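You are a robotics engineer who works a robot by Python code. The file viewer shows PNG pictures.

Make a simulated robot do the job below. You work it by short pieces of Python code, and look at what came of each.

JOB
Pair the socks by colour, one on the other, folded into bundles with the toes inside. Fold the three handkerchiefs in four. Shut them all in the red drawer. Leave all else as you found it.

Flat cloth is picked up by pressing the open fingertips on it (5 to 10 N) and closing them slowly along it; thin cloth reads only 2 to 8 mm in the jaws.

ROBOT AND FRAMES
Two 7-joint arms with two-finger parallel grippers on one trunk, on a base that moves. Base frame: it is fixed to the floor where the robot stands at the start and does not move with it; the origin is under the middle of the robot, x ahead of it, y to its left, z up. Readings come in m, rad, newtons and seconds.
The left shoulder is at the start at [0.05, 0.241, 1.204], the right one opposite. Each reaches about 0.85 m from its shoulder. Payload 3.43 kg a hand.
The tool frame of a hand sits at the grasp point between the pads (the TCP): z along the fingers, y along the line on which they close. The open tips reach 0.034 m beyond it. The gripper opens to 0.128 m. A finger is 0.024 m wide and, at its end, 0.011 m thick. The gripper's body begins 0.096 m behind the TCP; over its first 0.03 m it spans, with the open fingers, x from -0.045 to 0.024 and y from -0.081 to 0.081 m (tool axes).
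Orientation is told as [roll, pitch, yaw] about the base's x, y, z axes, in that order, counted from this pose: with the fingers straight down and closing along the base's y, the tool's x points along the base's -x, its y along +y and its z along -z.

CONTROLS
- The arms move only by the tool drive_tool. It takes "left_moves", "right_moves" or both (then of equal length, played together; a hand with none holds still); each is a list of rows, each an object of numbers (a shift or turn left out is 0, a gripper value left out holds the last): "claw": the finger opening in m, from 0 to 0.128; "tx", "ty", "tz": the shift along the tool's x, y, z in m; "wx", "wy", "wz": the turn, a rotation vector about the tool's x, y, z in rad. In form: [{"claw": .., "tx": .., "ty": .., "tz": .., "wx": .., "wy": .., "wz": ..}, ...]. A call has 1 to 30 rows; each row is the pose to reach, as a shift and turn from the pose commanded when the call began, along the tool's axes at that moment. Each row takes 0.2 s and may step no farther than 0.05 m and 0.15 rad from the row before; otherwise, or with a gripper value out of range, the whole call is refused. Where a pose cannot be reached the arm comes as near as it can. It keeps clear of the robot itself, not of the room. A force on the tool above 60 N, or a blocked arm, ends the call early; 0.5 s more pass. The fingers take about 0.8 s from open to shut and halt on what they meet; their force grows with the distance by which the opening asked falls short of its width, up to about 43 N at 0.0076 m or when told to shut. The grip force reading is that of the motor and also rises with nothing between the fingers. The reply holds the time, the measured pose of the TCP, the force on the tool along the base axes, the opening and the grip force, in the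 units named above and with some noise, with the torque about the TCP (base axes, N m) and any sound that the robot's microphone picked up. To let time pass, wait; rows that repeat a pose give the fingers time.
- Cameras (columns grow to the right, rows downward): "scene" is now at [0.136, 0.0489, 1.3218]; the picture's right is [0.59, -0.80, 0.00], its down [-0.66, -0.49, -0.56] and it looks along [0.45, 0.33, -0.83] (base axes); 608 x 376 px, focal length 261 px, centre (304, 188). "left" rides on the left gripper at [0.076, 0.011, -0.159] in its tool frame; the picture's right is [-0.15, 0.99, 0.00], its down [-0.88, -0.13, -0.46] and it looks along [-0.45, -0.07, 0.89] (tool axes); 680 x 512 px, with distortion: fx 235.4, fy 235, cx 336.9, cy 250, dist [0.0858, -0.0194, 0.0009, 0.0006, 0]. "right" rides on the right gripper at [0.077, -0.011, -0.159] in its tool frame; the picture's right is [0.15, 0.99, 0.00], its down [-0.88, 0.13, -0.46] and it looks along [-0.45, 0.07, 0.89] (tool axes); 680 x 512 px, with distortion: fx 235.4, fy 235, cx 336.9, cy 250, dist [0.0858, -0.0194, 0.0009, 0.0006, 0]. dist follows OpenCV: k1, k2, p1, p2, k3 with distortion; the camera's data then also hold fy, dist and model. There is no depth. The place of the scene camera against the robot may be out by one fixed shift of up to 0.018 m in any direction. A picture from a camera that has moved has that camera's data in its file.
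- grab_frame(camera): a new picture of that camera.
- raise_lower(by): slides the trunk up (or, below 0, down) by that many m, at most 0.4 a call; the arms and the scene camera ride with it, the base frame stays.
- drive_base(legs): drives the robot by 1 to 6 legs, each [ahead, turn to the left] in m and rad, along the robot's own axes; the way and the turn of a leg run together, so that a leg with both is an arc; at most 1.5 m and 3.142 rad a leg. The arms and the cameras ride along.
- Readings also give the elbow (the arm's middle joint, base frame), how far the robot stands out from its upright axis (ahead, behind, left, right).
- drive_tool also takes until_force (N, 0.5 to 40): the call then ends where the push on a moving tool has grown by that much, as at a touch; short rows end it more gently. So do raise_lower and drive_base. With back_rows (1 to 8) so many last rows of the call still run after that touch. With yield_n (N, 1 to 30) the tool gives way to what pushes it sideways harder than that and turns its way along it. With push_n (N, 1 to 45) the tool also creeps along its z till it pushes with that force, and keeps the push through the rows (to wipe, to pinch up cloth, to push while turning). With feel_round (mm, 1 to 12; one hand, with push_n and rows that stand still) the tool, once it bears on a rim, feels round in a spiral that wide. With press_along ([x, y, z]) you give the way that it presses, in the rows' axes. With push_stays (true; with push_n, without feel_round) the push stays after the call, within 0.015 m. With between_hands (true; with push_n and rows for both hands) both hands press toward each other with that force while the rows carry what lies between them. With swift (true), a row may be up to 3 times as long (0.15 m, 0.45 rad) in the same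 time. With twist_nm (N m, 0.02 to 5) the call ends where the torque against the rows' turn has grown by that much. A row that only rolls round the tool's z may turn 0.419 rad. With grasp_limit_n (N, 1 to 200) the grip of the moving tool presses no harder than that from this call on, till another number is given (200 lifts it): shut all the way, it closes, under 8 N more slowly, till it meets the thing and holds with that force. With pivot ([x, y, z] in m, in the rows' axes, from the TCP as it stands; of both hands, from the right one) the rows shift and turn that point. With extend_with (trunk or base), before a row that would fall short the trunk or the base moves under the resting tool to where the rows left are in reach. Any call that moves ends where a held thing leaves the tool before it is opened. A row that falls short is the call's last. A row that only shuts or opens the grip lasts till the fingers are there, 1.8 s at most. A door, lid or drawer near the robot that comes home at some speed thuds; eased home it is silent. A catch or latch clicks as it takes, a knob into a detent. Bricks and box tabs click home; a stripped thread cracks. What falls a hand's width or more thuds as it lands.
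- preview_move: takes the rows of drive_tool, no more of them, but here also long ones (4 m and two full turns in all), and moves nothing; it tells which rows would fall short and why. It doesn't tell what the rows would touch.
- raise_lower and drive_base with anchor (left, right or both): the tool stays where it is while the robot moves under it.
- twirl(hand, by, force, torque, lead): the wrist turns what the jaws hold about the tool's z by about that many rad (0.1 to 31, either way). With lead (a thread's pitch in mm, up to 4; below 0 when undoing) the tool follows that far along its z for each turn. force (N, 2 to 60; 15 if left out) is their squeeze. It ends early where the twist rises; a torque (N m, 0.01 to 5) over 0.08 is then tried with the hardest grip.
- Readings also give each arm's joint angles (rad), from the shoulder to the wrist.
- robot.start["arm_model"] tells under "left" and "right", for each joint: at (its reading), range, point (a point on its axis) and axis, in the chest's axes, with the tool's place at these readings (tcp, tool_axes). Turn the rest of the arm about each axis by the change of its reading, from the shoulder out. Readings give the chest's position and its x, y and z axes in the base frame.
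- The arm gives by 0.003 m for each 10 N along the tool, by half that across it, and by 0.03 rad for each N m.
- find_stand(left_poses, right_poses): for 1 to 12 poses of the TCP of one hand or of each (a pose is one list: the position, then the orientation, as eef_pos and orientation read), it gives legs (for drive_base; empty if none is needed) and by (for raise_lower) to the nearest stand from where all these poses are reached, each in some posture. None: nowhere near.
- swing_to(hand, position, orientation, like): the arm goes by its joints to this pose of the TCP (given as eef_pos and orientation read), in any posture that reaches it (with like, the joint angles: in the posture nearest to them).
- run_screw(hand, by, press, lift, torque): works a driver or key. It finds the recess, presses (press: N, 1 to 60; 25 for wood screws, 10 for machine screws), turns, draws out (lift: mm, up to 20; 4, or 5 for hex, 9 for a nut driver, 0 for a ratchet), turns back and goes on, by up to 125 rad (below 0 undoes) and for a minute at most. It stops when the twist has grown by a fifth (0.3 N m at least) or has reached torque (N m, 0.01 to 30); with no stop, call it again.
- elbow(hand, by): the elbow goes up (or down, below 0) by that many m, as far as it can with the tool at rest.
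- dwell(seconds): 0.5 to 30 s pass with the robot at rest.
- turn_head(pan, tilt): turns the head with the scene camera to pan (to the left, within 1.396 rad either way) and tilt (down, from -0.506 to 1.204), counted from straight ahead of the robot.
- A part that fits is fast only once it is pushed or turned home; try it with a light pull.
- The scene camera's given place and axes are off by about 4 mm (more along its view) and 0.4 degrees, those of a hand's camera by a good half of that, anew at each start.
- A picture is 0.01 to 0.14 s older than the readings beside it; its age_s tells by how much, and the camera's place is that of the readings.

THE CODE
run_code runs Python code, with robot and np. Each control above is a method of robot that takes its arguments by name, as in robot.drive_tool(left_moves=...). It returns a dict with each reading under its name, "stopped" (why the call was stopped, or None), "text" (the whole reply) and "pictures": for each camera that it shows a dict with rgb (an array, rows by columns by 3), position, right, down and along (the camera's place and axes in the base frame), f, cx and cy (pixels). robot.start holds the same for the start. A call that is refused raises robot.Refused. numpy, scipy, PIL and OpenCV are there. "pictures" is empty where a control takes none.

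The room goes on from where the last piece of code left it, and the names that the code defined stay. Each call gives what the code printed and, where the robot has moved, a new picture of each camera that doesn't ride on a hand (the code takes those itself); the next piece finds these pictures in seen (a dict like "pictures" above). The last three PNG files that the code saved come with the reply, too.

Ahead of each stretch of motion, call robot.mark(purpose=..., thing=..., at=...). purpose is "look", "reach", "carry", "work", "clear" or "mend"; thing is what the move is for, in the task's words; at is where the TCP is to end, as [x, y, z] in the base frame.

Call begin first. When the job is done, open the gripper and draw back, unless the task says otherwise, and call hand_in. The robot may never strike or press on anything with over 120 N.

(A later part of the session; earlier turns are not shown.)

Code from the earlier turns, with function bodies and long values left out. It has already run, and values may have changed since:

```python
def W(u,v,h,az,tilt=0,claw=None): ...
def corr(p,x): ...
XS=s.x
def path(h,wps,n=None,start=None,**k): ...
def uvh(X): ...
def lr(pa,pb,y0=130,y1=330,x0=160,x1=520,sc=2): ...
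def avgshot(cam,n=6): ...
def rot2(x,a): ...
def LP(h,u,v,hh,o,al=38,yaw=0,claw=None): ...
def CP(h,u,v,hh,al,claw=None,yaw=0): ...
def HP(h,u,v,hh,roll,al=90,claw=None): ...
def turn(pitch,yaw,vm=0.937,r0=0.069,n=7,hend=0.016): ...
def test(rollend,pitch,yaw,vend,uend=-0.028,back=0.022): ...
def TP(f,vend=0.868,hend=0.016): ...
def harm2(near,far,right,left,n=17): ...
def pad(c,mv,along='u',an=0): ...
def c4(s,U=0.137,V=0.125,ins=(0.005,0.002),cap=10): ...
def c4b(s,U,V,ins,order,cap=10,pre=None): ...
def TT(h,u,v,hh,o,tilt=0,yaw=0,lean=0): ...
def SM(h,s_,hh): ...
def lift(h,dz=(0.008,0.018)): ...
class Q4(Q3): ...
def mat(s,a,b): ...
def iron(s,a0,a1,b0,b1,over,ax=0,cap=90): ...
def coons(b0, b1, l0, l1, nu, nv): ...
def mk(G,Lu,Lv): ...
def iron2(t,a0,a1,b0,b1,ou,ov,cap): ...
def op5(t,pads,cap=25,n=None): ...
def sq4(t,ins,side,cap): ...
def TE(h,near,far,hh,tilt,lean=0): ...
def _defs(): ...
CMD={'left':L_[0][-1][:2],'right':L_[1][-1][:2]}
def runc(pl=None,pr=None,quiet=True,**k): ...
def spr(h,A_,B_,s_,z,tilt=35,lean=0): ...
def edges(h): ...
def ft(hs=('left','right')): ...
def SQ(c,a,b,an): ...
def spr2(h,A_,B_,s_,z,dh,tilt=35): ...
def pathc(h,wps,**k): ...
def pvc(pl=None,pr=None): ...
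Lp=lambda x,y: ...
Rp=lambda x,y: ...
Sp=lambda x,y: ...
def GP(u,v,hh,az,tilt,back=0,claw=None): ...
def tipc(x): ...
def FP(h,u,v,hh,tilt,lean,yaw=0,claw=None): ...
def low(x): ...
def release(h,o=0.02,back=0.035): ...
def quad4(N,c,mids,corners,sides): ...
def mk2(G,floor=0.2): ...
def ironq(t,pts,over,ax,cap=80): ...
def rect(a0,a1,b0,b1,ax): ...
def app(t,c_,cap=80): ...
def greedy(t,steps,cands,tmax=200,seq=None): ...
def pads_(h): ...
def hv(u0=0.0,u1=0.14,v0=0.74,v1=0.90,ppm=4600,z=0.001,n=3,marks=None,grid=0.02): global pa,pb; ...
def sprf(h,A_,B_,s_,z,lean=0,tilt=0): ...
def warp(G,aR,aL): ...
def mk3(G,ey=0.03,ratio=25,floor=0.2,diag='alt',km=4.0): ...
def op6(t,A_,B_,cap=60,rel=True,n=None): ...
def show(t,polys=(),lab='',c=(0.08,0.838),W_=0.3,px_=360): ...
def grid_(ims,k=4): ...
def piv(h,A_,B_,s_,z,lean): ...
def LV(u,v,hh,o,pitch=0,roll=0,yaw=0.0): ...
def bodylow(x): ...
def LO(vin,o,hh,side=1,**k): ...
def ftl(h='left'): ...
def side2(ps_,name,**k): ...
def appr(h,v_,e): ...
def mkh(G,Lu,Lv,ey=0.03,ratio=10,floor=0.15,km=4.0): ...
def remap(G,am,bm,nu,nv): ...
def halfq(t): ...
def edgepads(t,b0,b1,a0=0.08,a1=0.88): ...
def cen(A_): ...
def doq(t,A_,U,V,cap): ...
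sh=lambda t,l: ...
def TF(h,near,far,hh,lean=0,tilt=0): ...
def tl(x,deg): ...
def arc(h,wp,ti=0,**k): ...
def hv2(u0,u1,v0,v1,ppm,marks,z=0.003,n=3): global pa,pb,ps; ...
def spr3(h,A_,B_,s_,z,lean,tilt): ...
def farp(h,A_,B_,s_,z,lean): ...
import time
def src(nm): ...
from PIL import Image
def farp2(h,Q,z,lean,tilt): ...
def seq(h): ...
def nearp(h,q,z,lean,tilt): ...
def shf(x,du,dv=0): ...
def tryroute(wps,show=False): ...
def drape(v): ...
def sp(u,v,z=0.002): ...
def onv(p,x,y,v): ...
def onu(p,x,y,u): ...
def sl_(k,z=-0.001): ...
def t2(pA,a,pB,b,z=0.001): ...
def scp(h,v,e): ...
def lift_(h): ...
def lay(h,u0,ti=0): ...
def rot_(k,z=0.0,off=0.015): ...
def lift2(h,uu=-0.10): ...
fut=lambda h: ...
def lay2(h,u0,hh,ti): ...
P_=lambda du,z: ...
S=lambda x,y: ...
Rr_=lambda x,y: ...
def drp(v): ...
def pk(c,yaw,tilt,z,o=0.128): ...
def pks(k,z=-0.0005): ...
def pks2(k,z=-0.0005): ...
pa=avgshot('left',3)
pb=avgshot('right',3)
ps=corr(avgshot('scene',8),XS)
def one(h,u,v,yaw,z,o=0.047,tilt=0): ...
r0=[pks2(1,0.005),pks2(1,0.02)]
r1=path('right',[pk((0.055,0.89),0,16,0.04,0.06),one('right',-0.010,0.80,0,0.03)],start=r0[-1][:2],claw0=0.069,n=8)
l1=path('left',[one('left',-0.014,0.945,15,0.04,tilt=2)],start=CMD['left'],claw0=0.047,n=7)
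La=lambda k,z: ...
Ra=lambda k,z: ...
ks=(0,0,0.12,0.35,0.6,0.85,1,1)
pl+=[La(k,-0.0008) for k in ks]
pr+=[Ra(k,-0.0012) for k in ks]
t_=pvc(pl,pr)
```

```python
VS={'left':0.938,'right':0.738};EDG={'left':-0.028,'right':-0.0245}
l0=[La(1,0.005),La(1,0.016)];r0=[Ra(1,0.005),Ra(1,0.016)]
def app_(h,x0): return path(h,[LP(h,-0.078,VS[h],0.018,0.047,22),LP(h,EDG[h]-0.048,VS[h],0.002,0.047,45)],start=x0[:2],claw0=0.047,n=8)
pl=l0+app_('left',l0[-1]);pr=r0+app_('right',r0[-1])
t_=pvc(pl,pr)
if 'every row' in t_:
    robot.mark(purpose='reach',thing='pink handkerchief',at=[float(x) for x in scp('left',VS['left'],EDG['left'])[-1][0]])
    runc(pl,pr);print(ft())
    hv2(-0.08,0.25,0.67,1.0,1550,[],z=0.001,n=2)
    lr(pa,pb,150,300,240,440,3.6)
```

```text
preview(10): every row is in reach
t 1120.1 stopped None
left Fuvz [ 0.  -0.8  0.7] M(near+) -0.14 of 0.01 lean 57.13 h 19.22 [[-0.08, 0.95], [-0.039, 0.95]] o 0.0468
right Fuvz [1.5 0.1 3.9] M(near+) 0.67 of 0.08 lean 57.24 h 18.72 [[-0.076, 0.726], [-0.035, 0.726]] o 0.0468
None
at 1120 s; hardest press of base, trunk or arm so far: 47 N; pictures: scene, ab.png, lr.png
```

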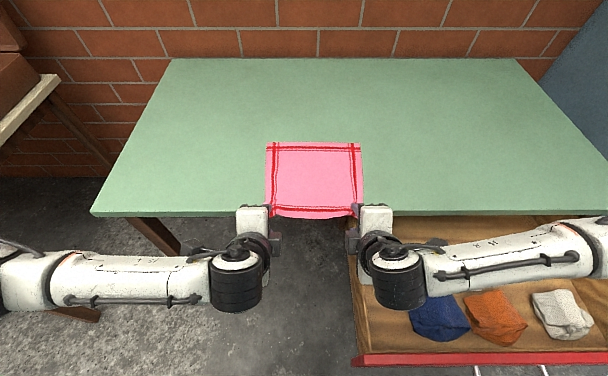

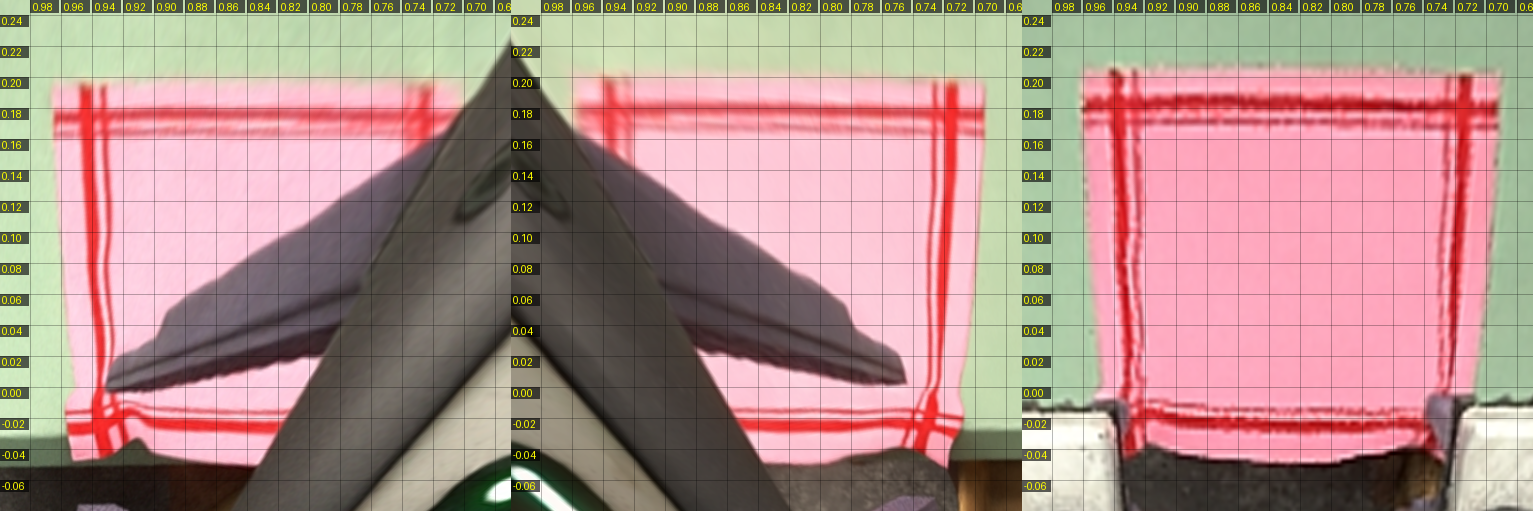

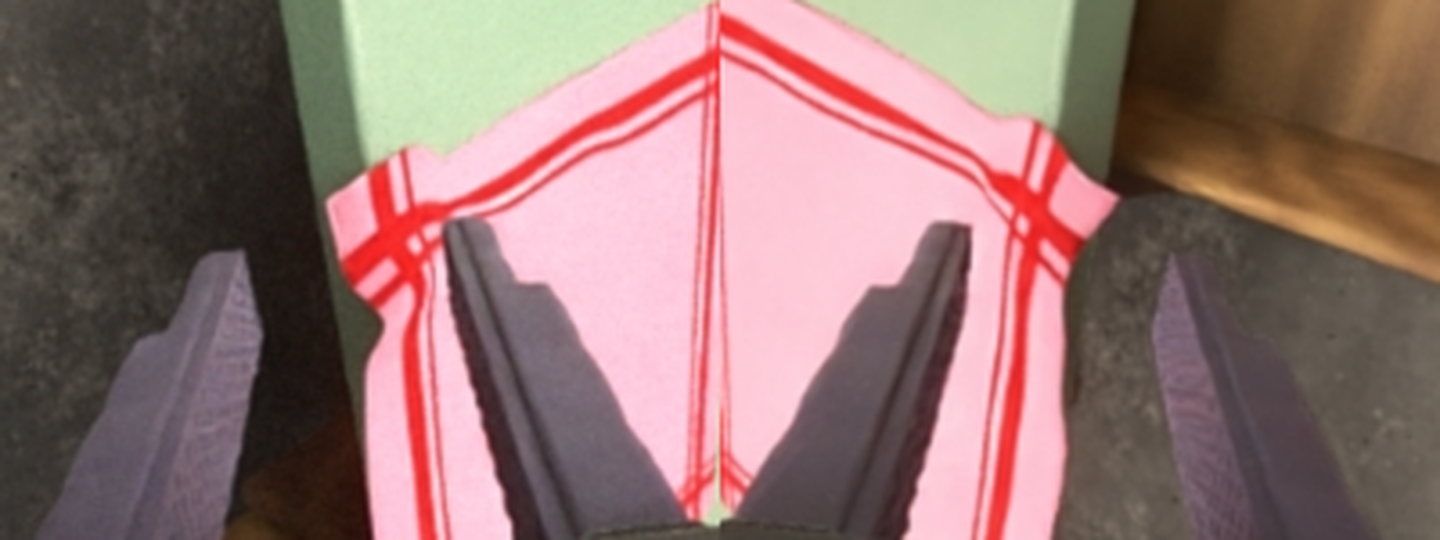

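```python
VS={'left':0.938,'right':0.732}
pl,pr=scp('left',VS['left'],EDG['left']),scp('right',VS['right'],EDG['right'])
t_=pvc(pl,pr)
if 'every row' in t_:
    runc(pl,pr);print(ft())
    hv2(-0.08,0.25,0.67,1.0,1550,[],z=0.001,n=1)
    lr(pa,pb,150,300,240,440,3.6)
```

```text
preview(11): every row is in reach
t 1122.9 stopped None
left Fuvz [ 2.8 -1.7  3.4] M(near+) 0.37 of 0.02 lean 58.06 h 6.91 [[-0.034, 0.95], [-0.025, 0.95]] o 0.0018
right Fuvz [2.3 0.5 4.4] M(near+) 0.97 of 0.02 lean 57.30 h 4.88 [[-0.03, 0.72], [-0.021, 0.72]] o 0.0018
None
at 1123 s; hardest press of base, trunk or arm so far: 47 N; pictures: scene, ab.png, lr.png
```

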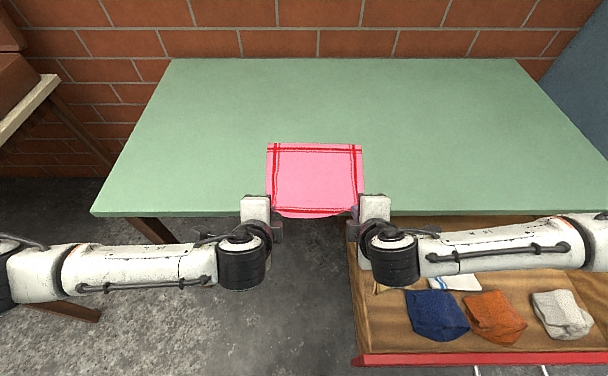

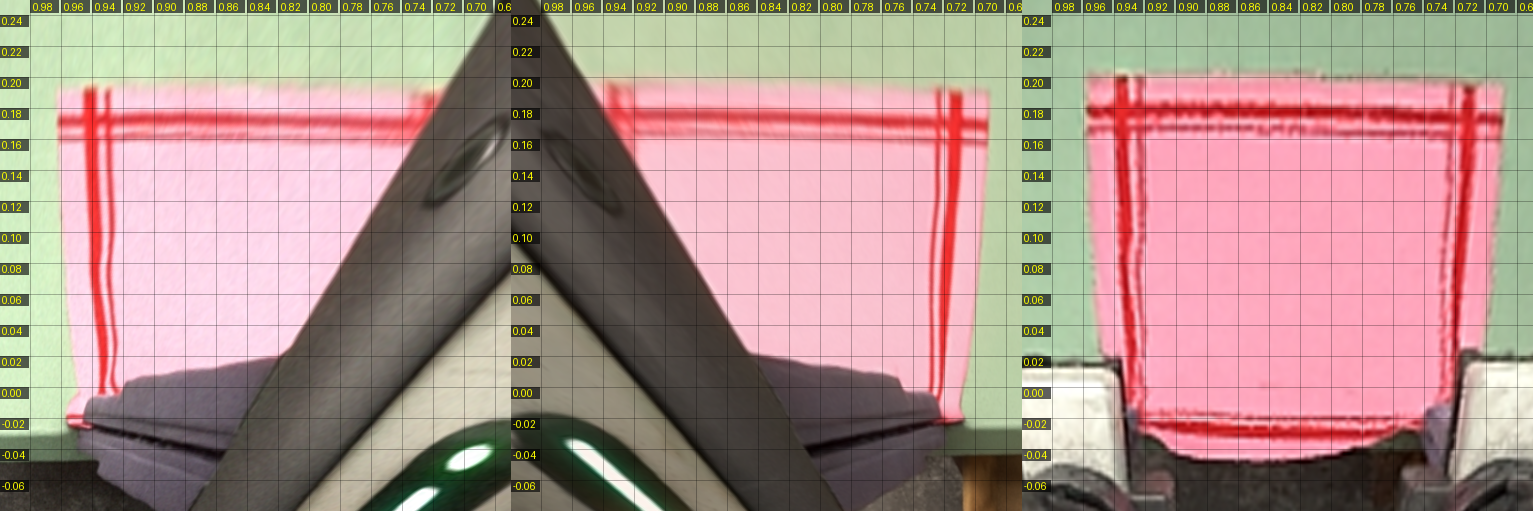

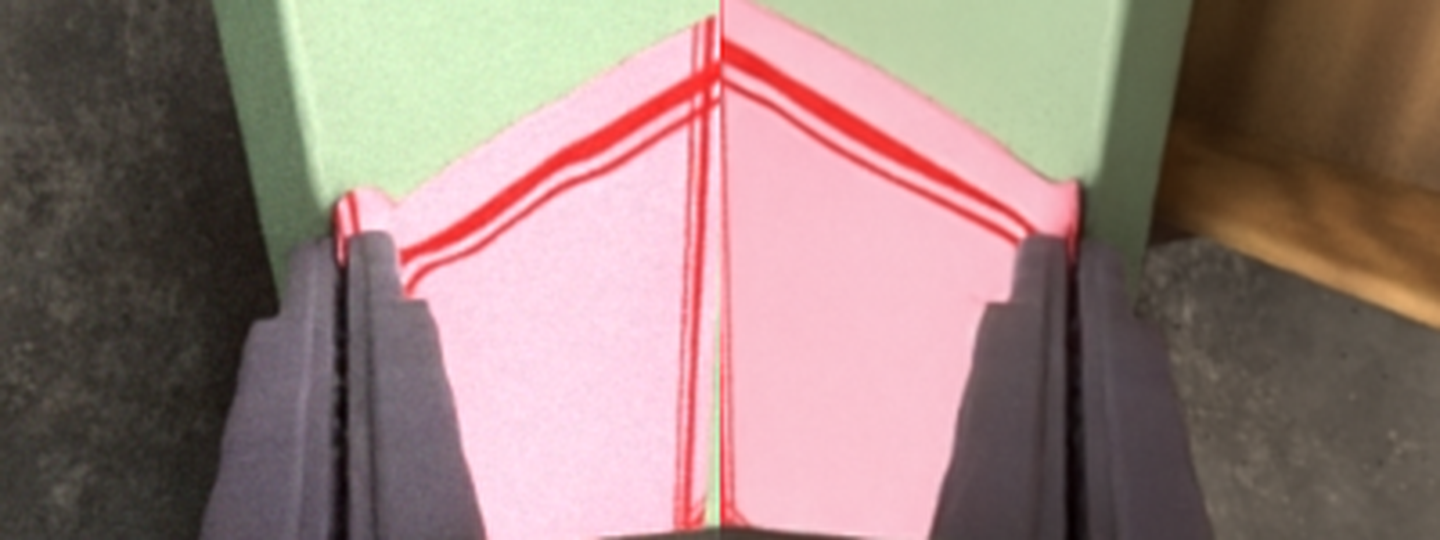

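```python
V1={'left':0.941,'right':0.727}
def lift_(h): return path(h,[CP(h,-0.038,VS[h],0.035,44,0),CP(h,-0.045,(VS[h]+V1[h])/2,0.07,37,0),CP(h,-0.044,V1[h],0.098,28,0)],start=CMD[h],claw0=0,n=9)
pl,pr=lift_('left'),lift_('right')
t_=pvc(pl,pr)
if 'every row' in t_:
    robot.mark(purpose='work',thing='pink handkerchief',at=[float(x) for x in CP('left',0.11,VS['left'],0.008,0,0)[0]])
    runc(pl,pr);VS=dict(V1);print(ft());time.sleep(2)
    hv2(-0.06,0.2,0.67,1.0,1550,[],z=0.001,n=1)
    lr(pa,pb,100,350,160,520,2)
```

```text
preview(9): every row is in reach
t 1125.2 stopped None
left Fuvz [ 0.8 -1.1  0.2] M(near+) 0.05 of 0.00 lean 30.65 h 98.18 [[-0.049, 0.953], [-0.038, 0.953]] o 0.0018
right Fuvz [ 3.9 -0.7  1.9] M(near+) 0.98 of 0.01 lean 30.73 h 98.14 [[-0.049, 0.715], [-0.038, 0.715]] o 0.0018
None
at 1126 s; hardest press of base, trunk or arm so far: 47 N; pictures: scene, ab.png, lr.png
```

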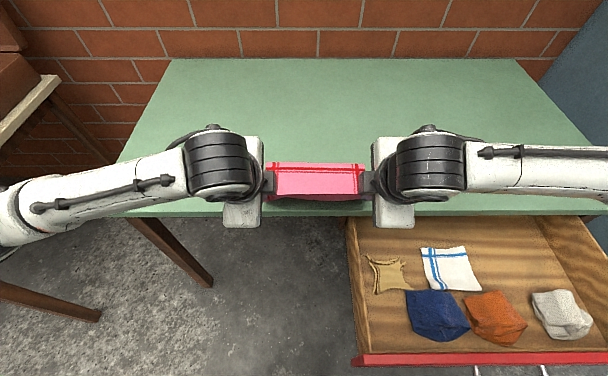

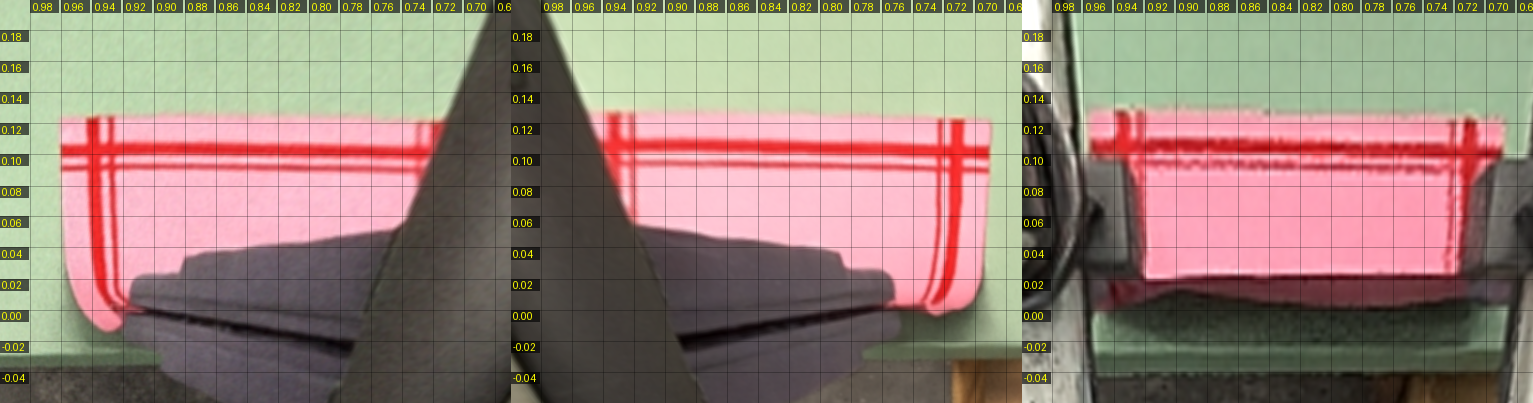

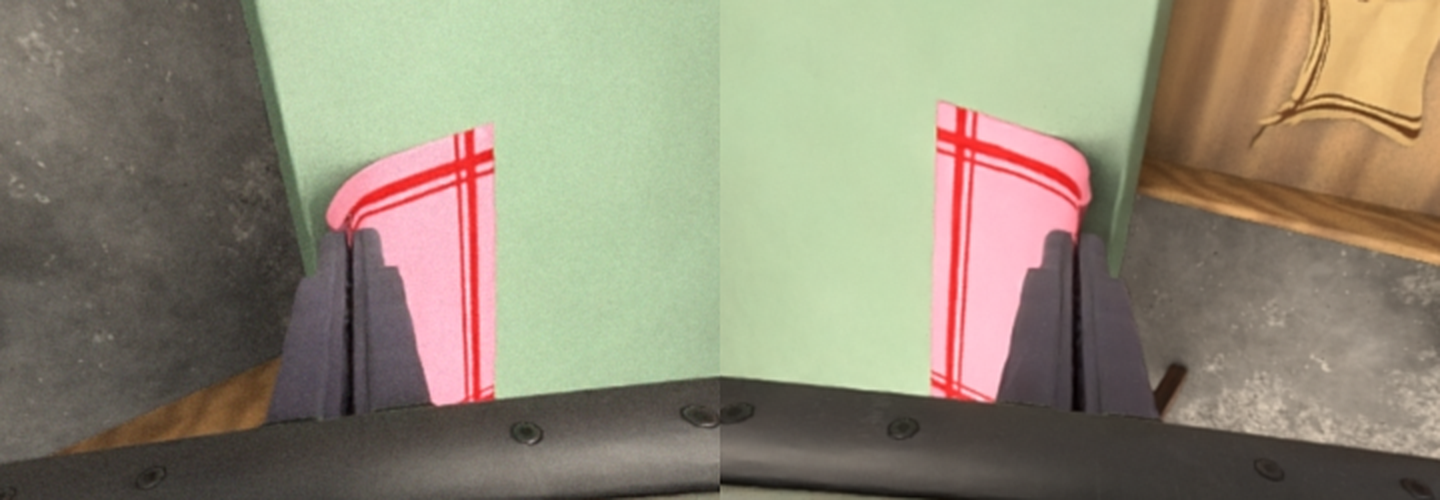

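```python
TG={'left':(0.101,0.937),'right':(0.095,0.721)}
wp=[(-0.01,0.098,21,0.2),(0.03,0.088,14,0.45),(0.065,0.061,8,0.7),(0.09,0.033,3,0.9),(0.101,0.017,0,1)]
pl,pr=arc('left',wp,n=12),arc('right',wp,n=12)
t_=pvc(pl,pr)
if 'every row' in t_:
    runc(pl,pr);print(ft());time.sleep(1)
    hv2(-0.04,0.17,0.67,1.0,1550,[],z=0.001,n=1)
    lr(pa,pb,130,330,160,520,2)
```

```text
preview(12): every row is in reach
t 1128.8 stopped None
left Fuvz [-0.3 -0.8  1.4] M(near+) -0.38 of 0.01 lean 0.40 h 17.27 [[0.095, 0.949], [0.108, 0.949]] o 0.0018
right Fuvz [3.1 0.6 1.5] M(near+) 0.49 of 0.01 lean 0.00 h 17.12 [[0.089, 0.71], [0.102, 0.71]] o 0.0018
None
at 1129 s; hardest press of base, trunk or arm so far: 47 N; pictures: scene, ab.png, lr.png
```

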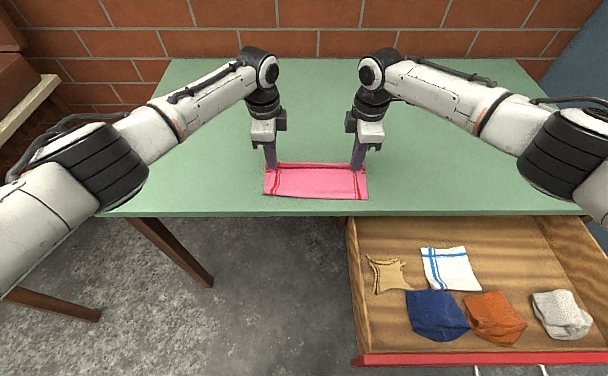

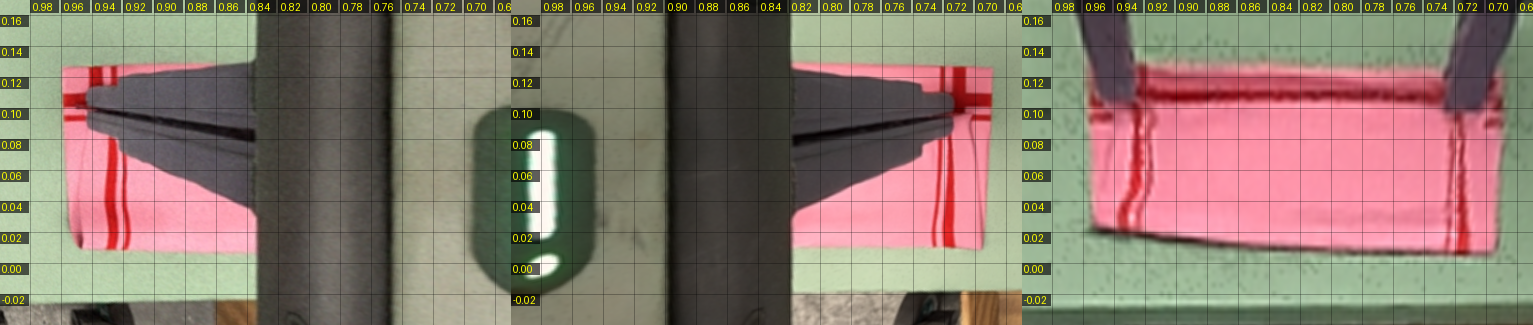

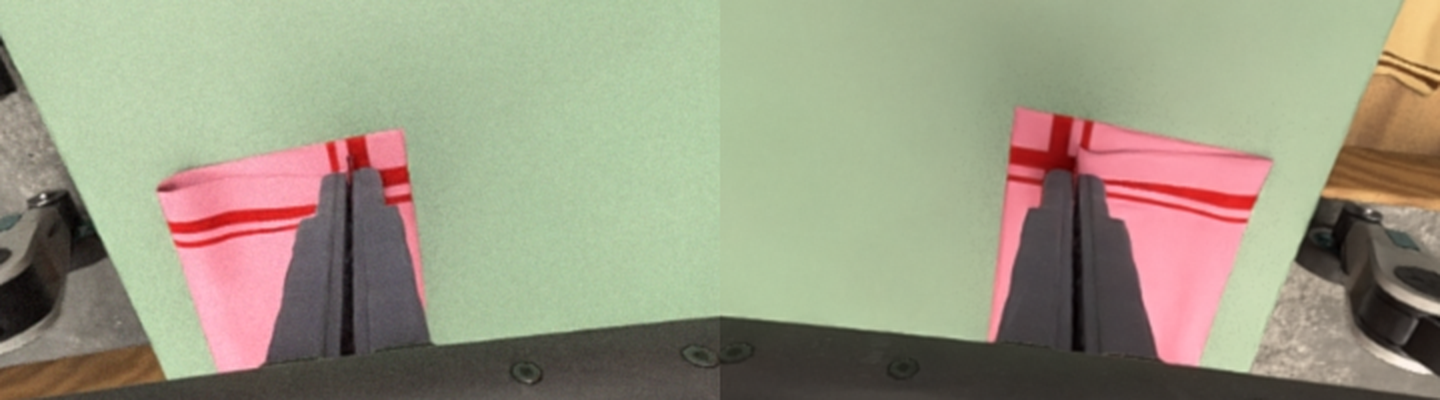

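```python
TG={'left':(0.104,0.939),'right':(0.100,0.722)}
pl,pr=lay('left',0.101),lay('right',0.095)
t_=pvc(pl,pr)
if 'every row' in t_:
    runc(pl,pr);print(ft());time.sleep(1)
    hv2(-0.04,0.17,0.67,1.0,1550,[],z=0.002,n=1)
    lr(pa,pb,130,330,160,520,2)
```

```text
preview(7): every row is in reach
t 1131.4 stopped None
left Fuvz [0.4 0.7 0.7] M(near+) -0.17 of 0.01 lean 3.09 h 34.60 [[0.096, 0.95], [0.138, 0.95]] o 0.0302
right Fuvz [ 2.5 -0.1  0.3] M(near+) 0.52 of 0.01 lean 2.92 h 34.54 [[0.092, 0.709], [0.133, 0.709]] o 0.0302
None
at 1131 s; hardest press of base, trunk or arm so far: 47 N; pictures: scene, ab.png, lr.png
```

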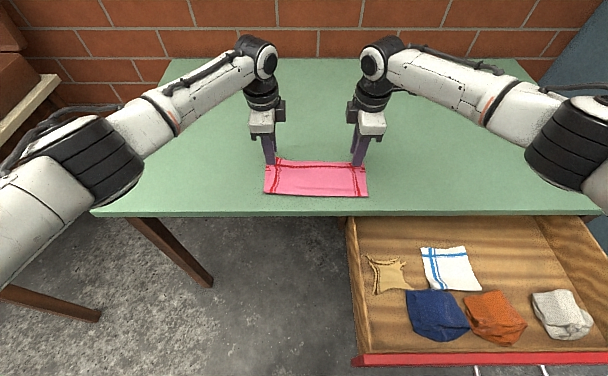

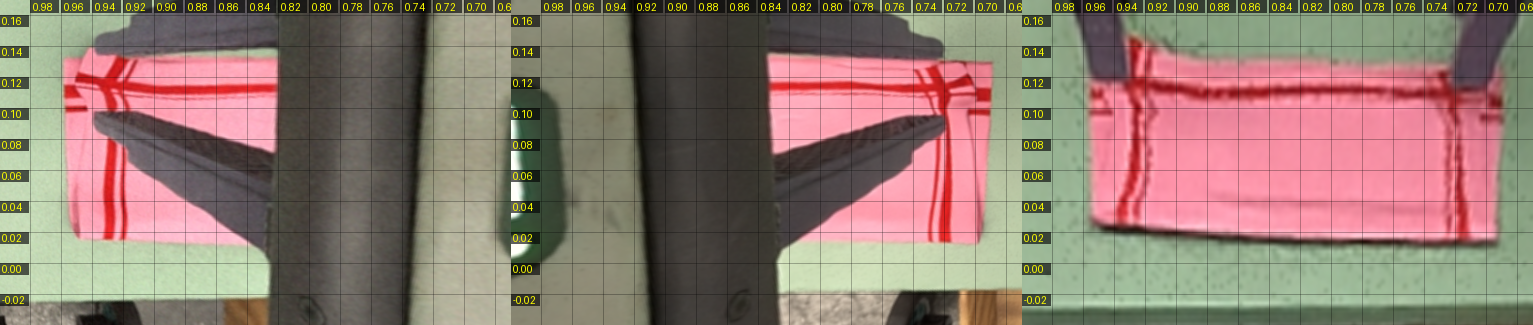

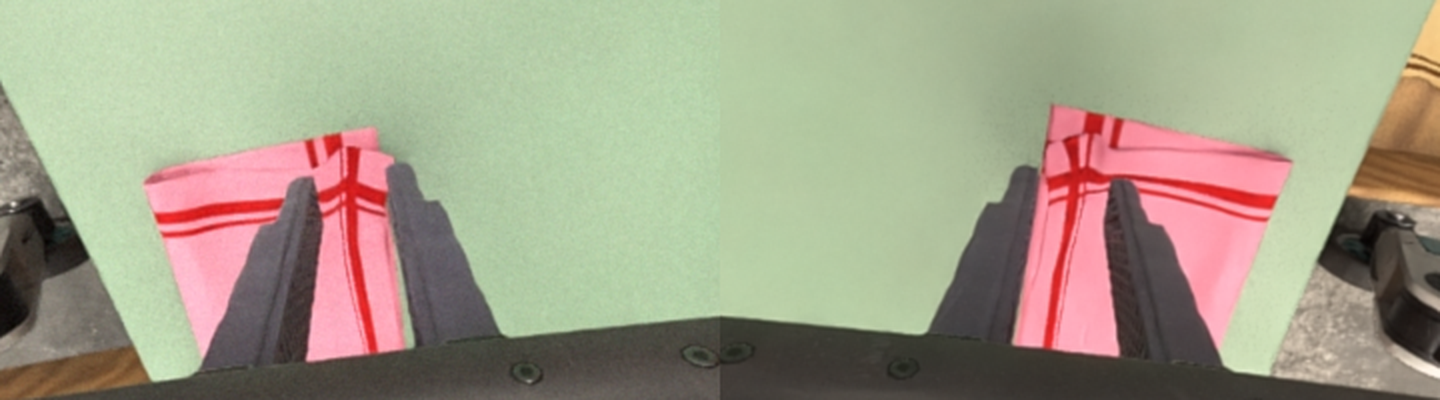

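```python
C1=np.array([0.074,0.824]);C2=np.array([0.0825,0.847]);AZ0=-181
def rot_(k,z=0.0,off=0.015):
    c=C1+(C2-C1)*k+np.array([0.022,0.018])*np.sin(np.pi*k**0.9);th=np.radians(AZ0+180+(-90-AZ0)*k)
    c=c+off*np.array([-np.sin(th),np.cos(th)])
    return W(c[0],c[1],z,AZ0+(-90-AZ0)*k,0,0.125)
l1=path('left',[W(0.095,0.91,0.04,-115,0,0.06),rot_(0,0.025),rot_(0,0.008)],start=CMD['left'],claw0=0.03,n=16)
r1=path('right',[TT('right',0.06,0.675,0.045,0.04,0,0,6),TT('right',-0.03,0.61,0.045,0.047,0,0,18)],start=CMD['right'],claw0=0.03,n=8)
r1+=[r1[-1]]*(len(l1)-len(r1))
t_=pvc(l1+[rot_(k) for k in np.linspace(0,1,11)],r1+[r1[-1]]*11)
if 'every row' in t_:
    l1+=[rot_(0,0.003),rot_(0,0.0002),rot_(0,0.0002)];r1+=[r1[-1]]*3
    robot.mark(purpose='reach',thing='pink handkerchief',at=[float(x) for x in l1[-1][0]])
    runc(l1,r1);print(ft())
    ps=corr(avgshot('scene',4),XS);pa=avgshot('left',3)
    side2([pa,ps],'w.png',u0=-0.06,u1=0.2,v0=0.66,v1=1.0,ppm=2000,z=0.002,grid=0.02)
```

```text
preview(27): every row is in reach
t 1135.5 stopped None
left Fuvz [ 0.3 -1.2  5.1] M(near+) -0.33 of 0.35 lean 0.11 h 1.57 [[0.086, 0.77], [0.089, 0.906]] o 0.1253
right Fuvz [4.7 0.3 2.6] M(near+) 1.03 of 0.07 lean 18.48 h 53.85 [[-0.056, 0.598], [-0.003, 0.598]] o 0.0454
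None
at 1135 s; hardest press of base, trunk or arm so far: 47 N; pictures: scene, w.png
```

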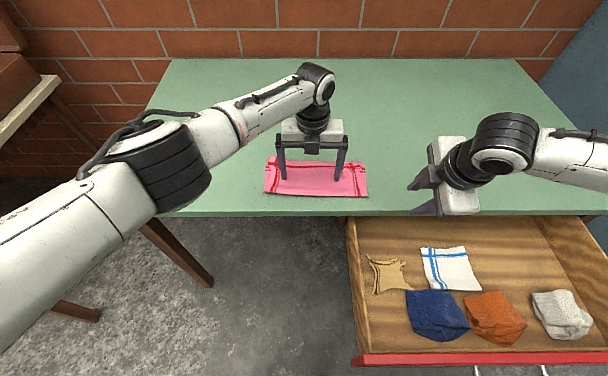

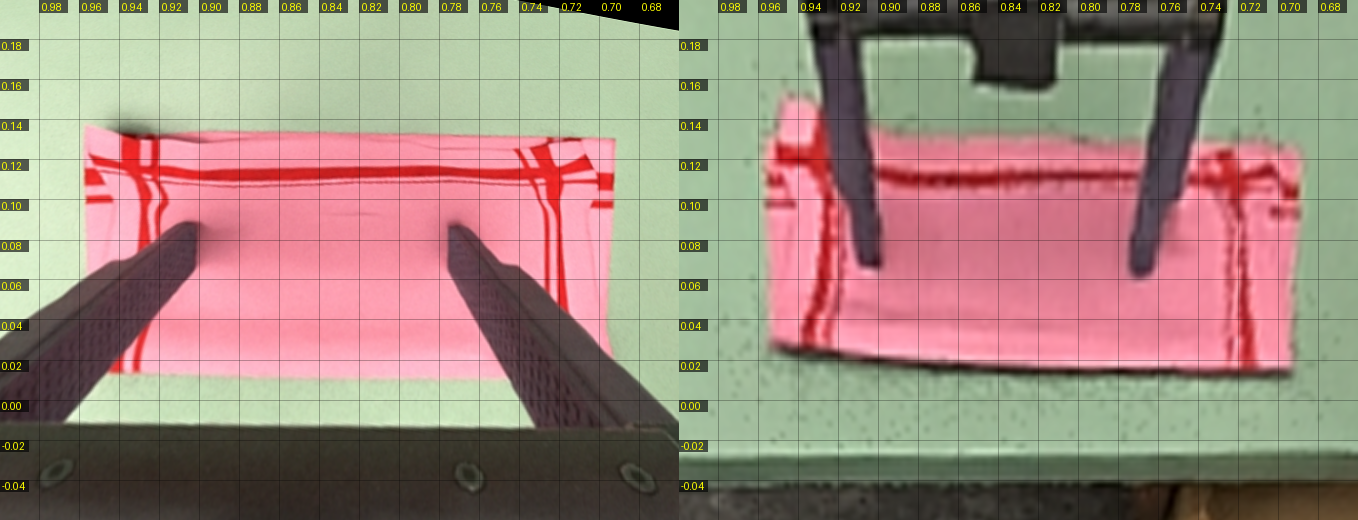

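```python
ks=[0.012,0.045,0.1]+list(np.linspace(0.165,0.9,12))+[0.955,0.988,1]
pl=[rot_(k,0.0002) for k in ks]
robot.mark(purpose='work',thing='pink handkerchief',at=[float(x) for x in rot_(1)[0]])
runc(pl);print(ft())
ps=corr(avgshot('scene',4),XS);pa=avgshot('left',2)
side2([pa,ps],'w.png',u0=-0.08,u1=0.26,v0=0.72,v1=0.98,ppm=2400,z=0.002,grid=0.02)
```

```text
t 1139.2 stopped None
left Fuvz [1.9 0.4 3.7] M(near+) 0.17 of 0.25 lean 0.00 h 1.58 [[-0.0, 0.859], [0.136, 0.859]] o 0.1253
right Fuvz [ 3.8 -0.3  2.5] M(near+) 0.79 of 0.07 lean 18.48 h 53.92 [[-0.056, 0.598], [-0.003, 0.598]] o 0.0454
None
at 1140 s; hardest press of base, trunk or arm so far: 47 N; pictures: scene, w.png
```

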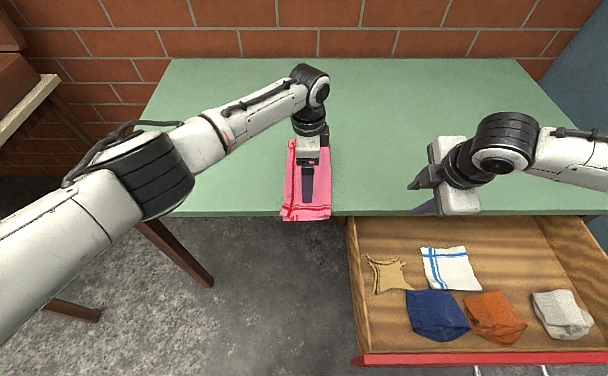

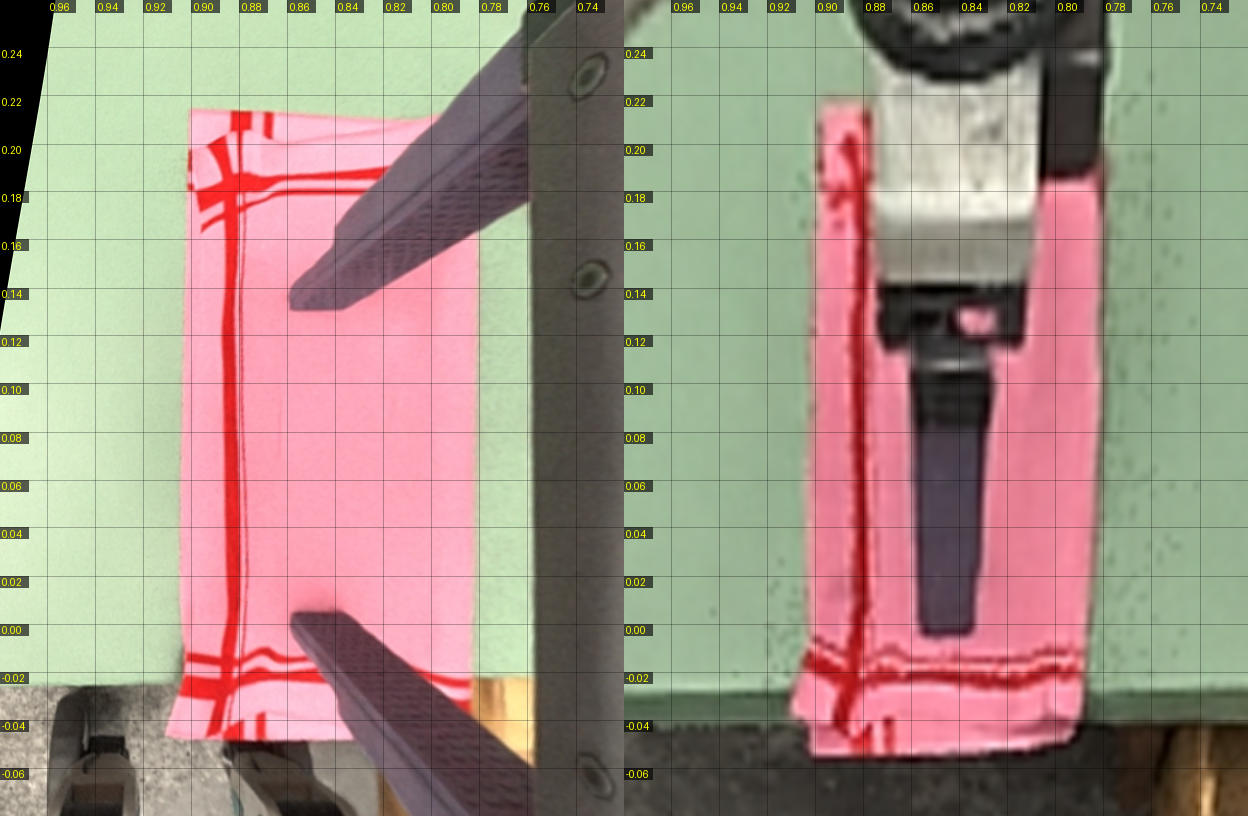

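```python
VS={'left':0.892,'right':0.802};EDG={'left':-0.027,'right':-0.0255};TO=7.0
l0=[rot_(1,0.005),rot_(1,0.018)]
l1=path('left',[TT('left',0.055,0.862,0.04,0.11,1,0,3),tl(TT('left',-0.005,0.893,0.055,0.06,0,0,20),5),tl(LP('left',-0.075,VS['left'],0.026,0.047,38),TO),tl(LP('left',EDG['left']-0.05,VS['left'],0.002,0.047,45),TO)],start=l0[-1][:2],claw0=0.125,n=12)
pl=l0+l1
r1=path('right',[tl(LP('right',-0.075,0.735,0.03,0.047,33),TO),tl(LP('right',EDG['right']-0.05,VS['right'],0.002,0.047,45),TO)],start=CMD['right'],claw0=0.047,n=9)
pr=[(*CMD['right'],0.047)]*(len(pl)-len(r1))+r1
sl2=[tl(x,TO) for x in scp('left',VS['left'],EDG['left'])];sr2=[tl(x,TO) for x in scp('right',VS['right'],EDG['right'])]
t_=pvc(pl+sl2,pr+sr2)
if 'every row' in t_:
    robot.mark(purpose='reach',thing='pink handkerchief',at=[float(x) for x in sl2[-1][0]])
    runc(pl,pr);print(ft())
    hv2(-0.08,0.25,0.74,0.96,2000,[],z=0.002,n=2)
    lr(pa,pb,150,330,240,440,3.6)
```

```text
preview(25): every row is in reach
t 1142.8 stopped None
left Fuvz [ 2.4 -0.1  1.1] M(near+) 0.32 of 0.02 lean 57.02 h 17.32 [[-0.08, 0.903], [-0.037, 0.903]] o 0.0486
right Fuvz [ 2.1 -0.2  2.6] M(near+) 0.70 of 0.05 lean 57.09 h 17.77 [[-0.077, 0.79], [-0.037, 0.79]] o 0.0454
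None
at 1143 s; hardest press of base, trunk or arm so far: 47 N; pictures: scene, ab.png, lr.png
```

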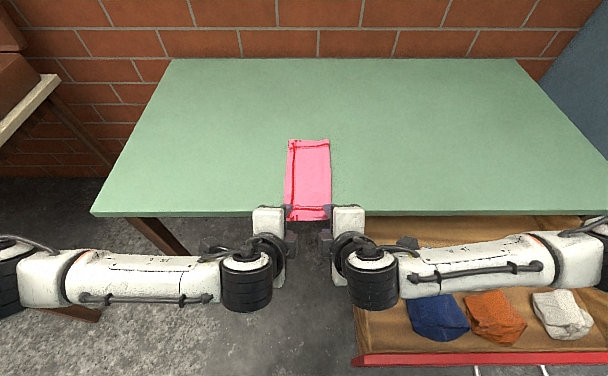

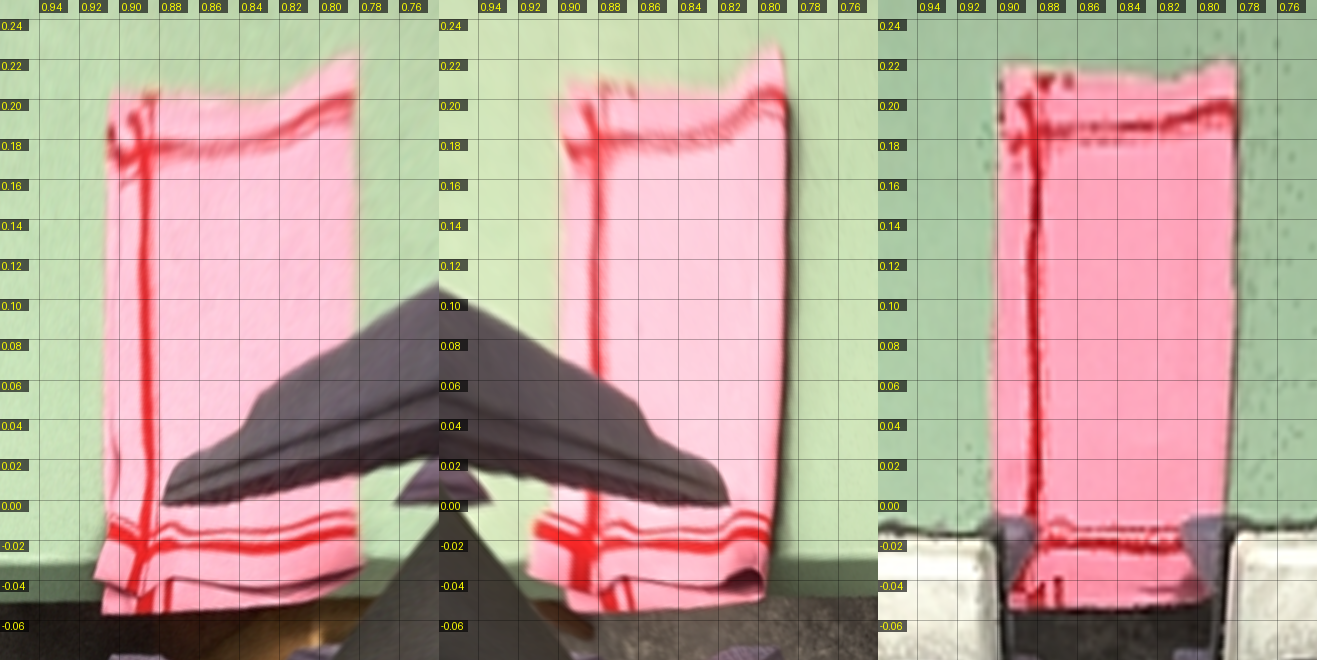

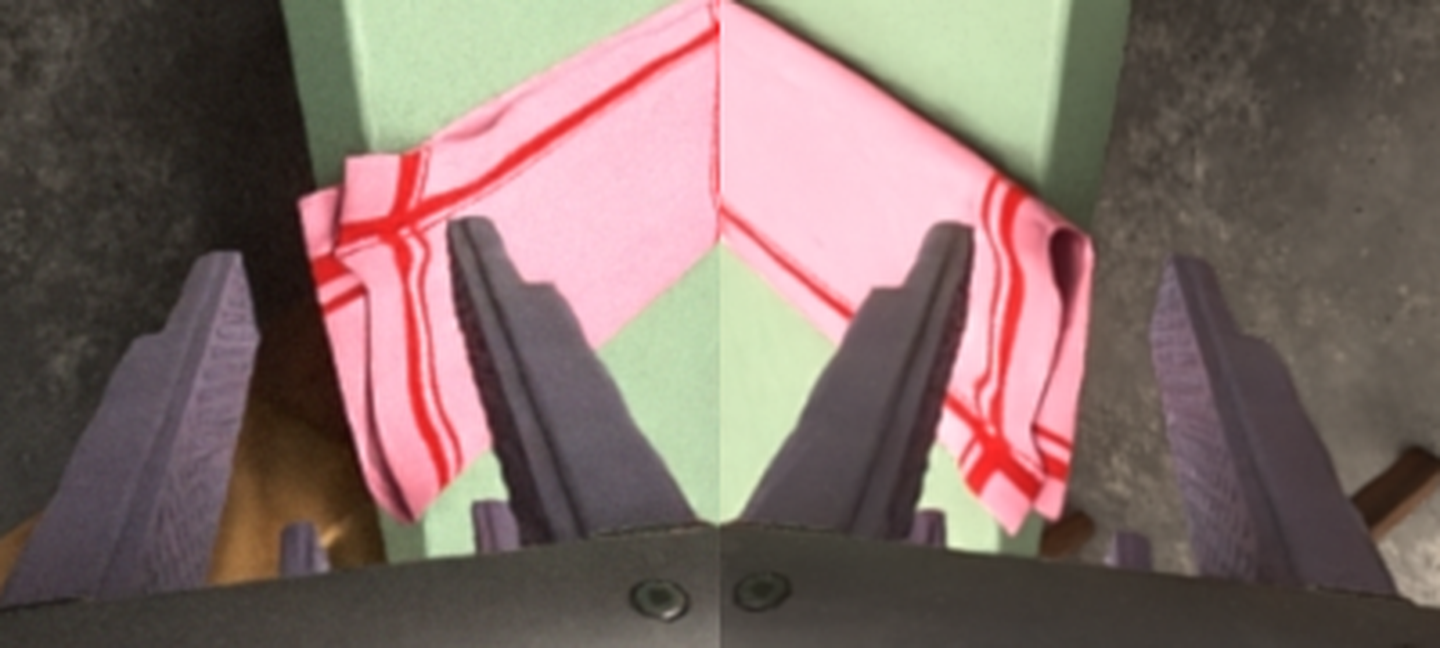

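```python
runc(sl2,sr2);print(ft())
hv2(-0.08,0.25,0.74,0.96,2000,[],z=0.002,n=1)
lr(pa,pb,130,300,220,460,3)
```

```text
t 1150.1 stopped None
left Fuvz [ 1.6 -0.4  1.9] M(near+) 0.03 of 0.01 lean 57.54 h 4.75 [[-0.032, 0.903], [-0.022, 0.903]] o 0.0022
right Fuvz [ 1.6 -0.1  5.6] M(near+) 0.48 of 0.03 lean 57.42 h 4.72 [[-0.03, 0.79], [-0.021, 0.79]] o 0.0018
None
at 1150 s; hardest press of base, trunk or arm so far: 47 N; pictures: scene, ab.png, lr.png
```

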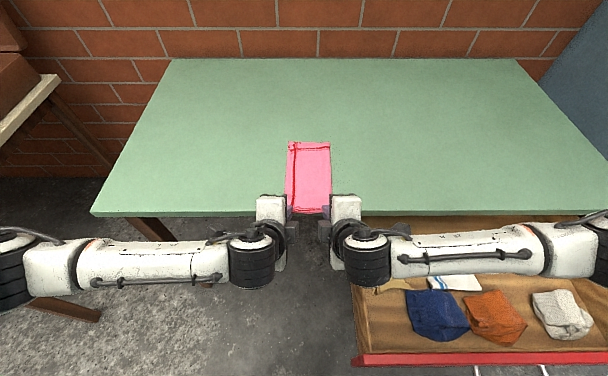

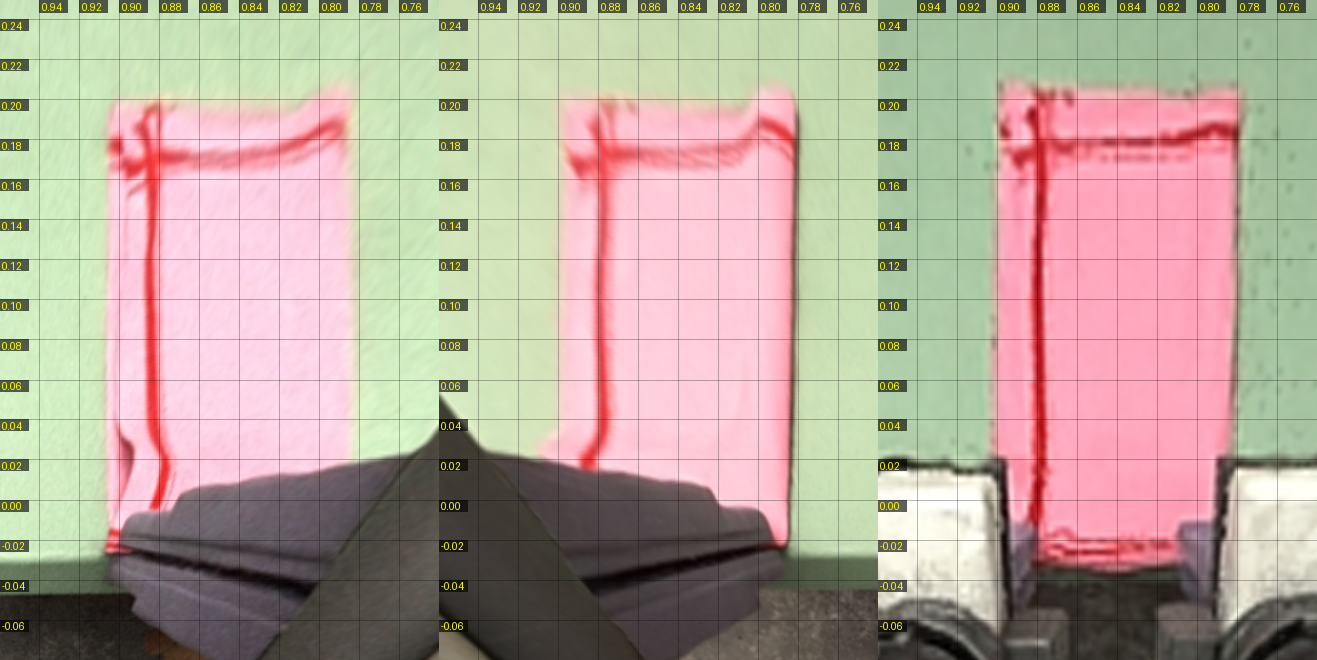

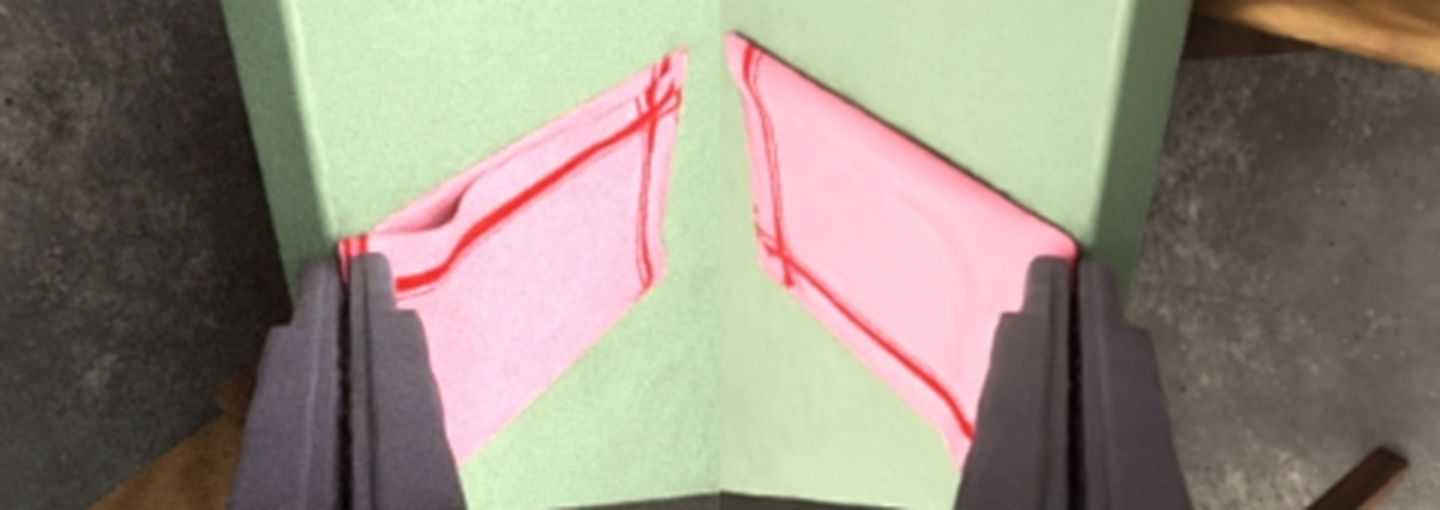

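```python
pl,pr=lift2('left',-0.107),lift2('right',-0.107)
t_=pvc(pl,pr)
if 'every row' in t_:
    robot.mark(purpose='work',thing='pink handkerchief',at=[float(x) for x in tl(CP('left',0.04,VS['left'],0.01,0,0),TO)[0]])
    runc(pl,pr);print(ft());time.sleep(2)
    hv2(-0.08,0.14,0.74,0.96,2300,[],z=0.002,n=1)
    lr(pa,pb,100,330,160,520,2)
```

```text
preview(11): every row is in reach
t 1152.6 stopped None
left Fuvz [ 1.7 -0.1  2. ] M(near+) 0.20 of 0.01 lean 10.32 h 100.00 [[-0.112, 0.903], [-0.1, 0.903]] o 0.0018
right Fuvz [ 2.9 -0.2  0.1] M(near+) 0.66 of 0.00 lean 10.23 h 100.33 [[-0.112, 0.79], [-0.1, 0.79]] o 0.0018
None
at 1153 s; hardest press of base, trunk or arm so far: 47 N; pictures: scene, ab.png, lr.png
```

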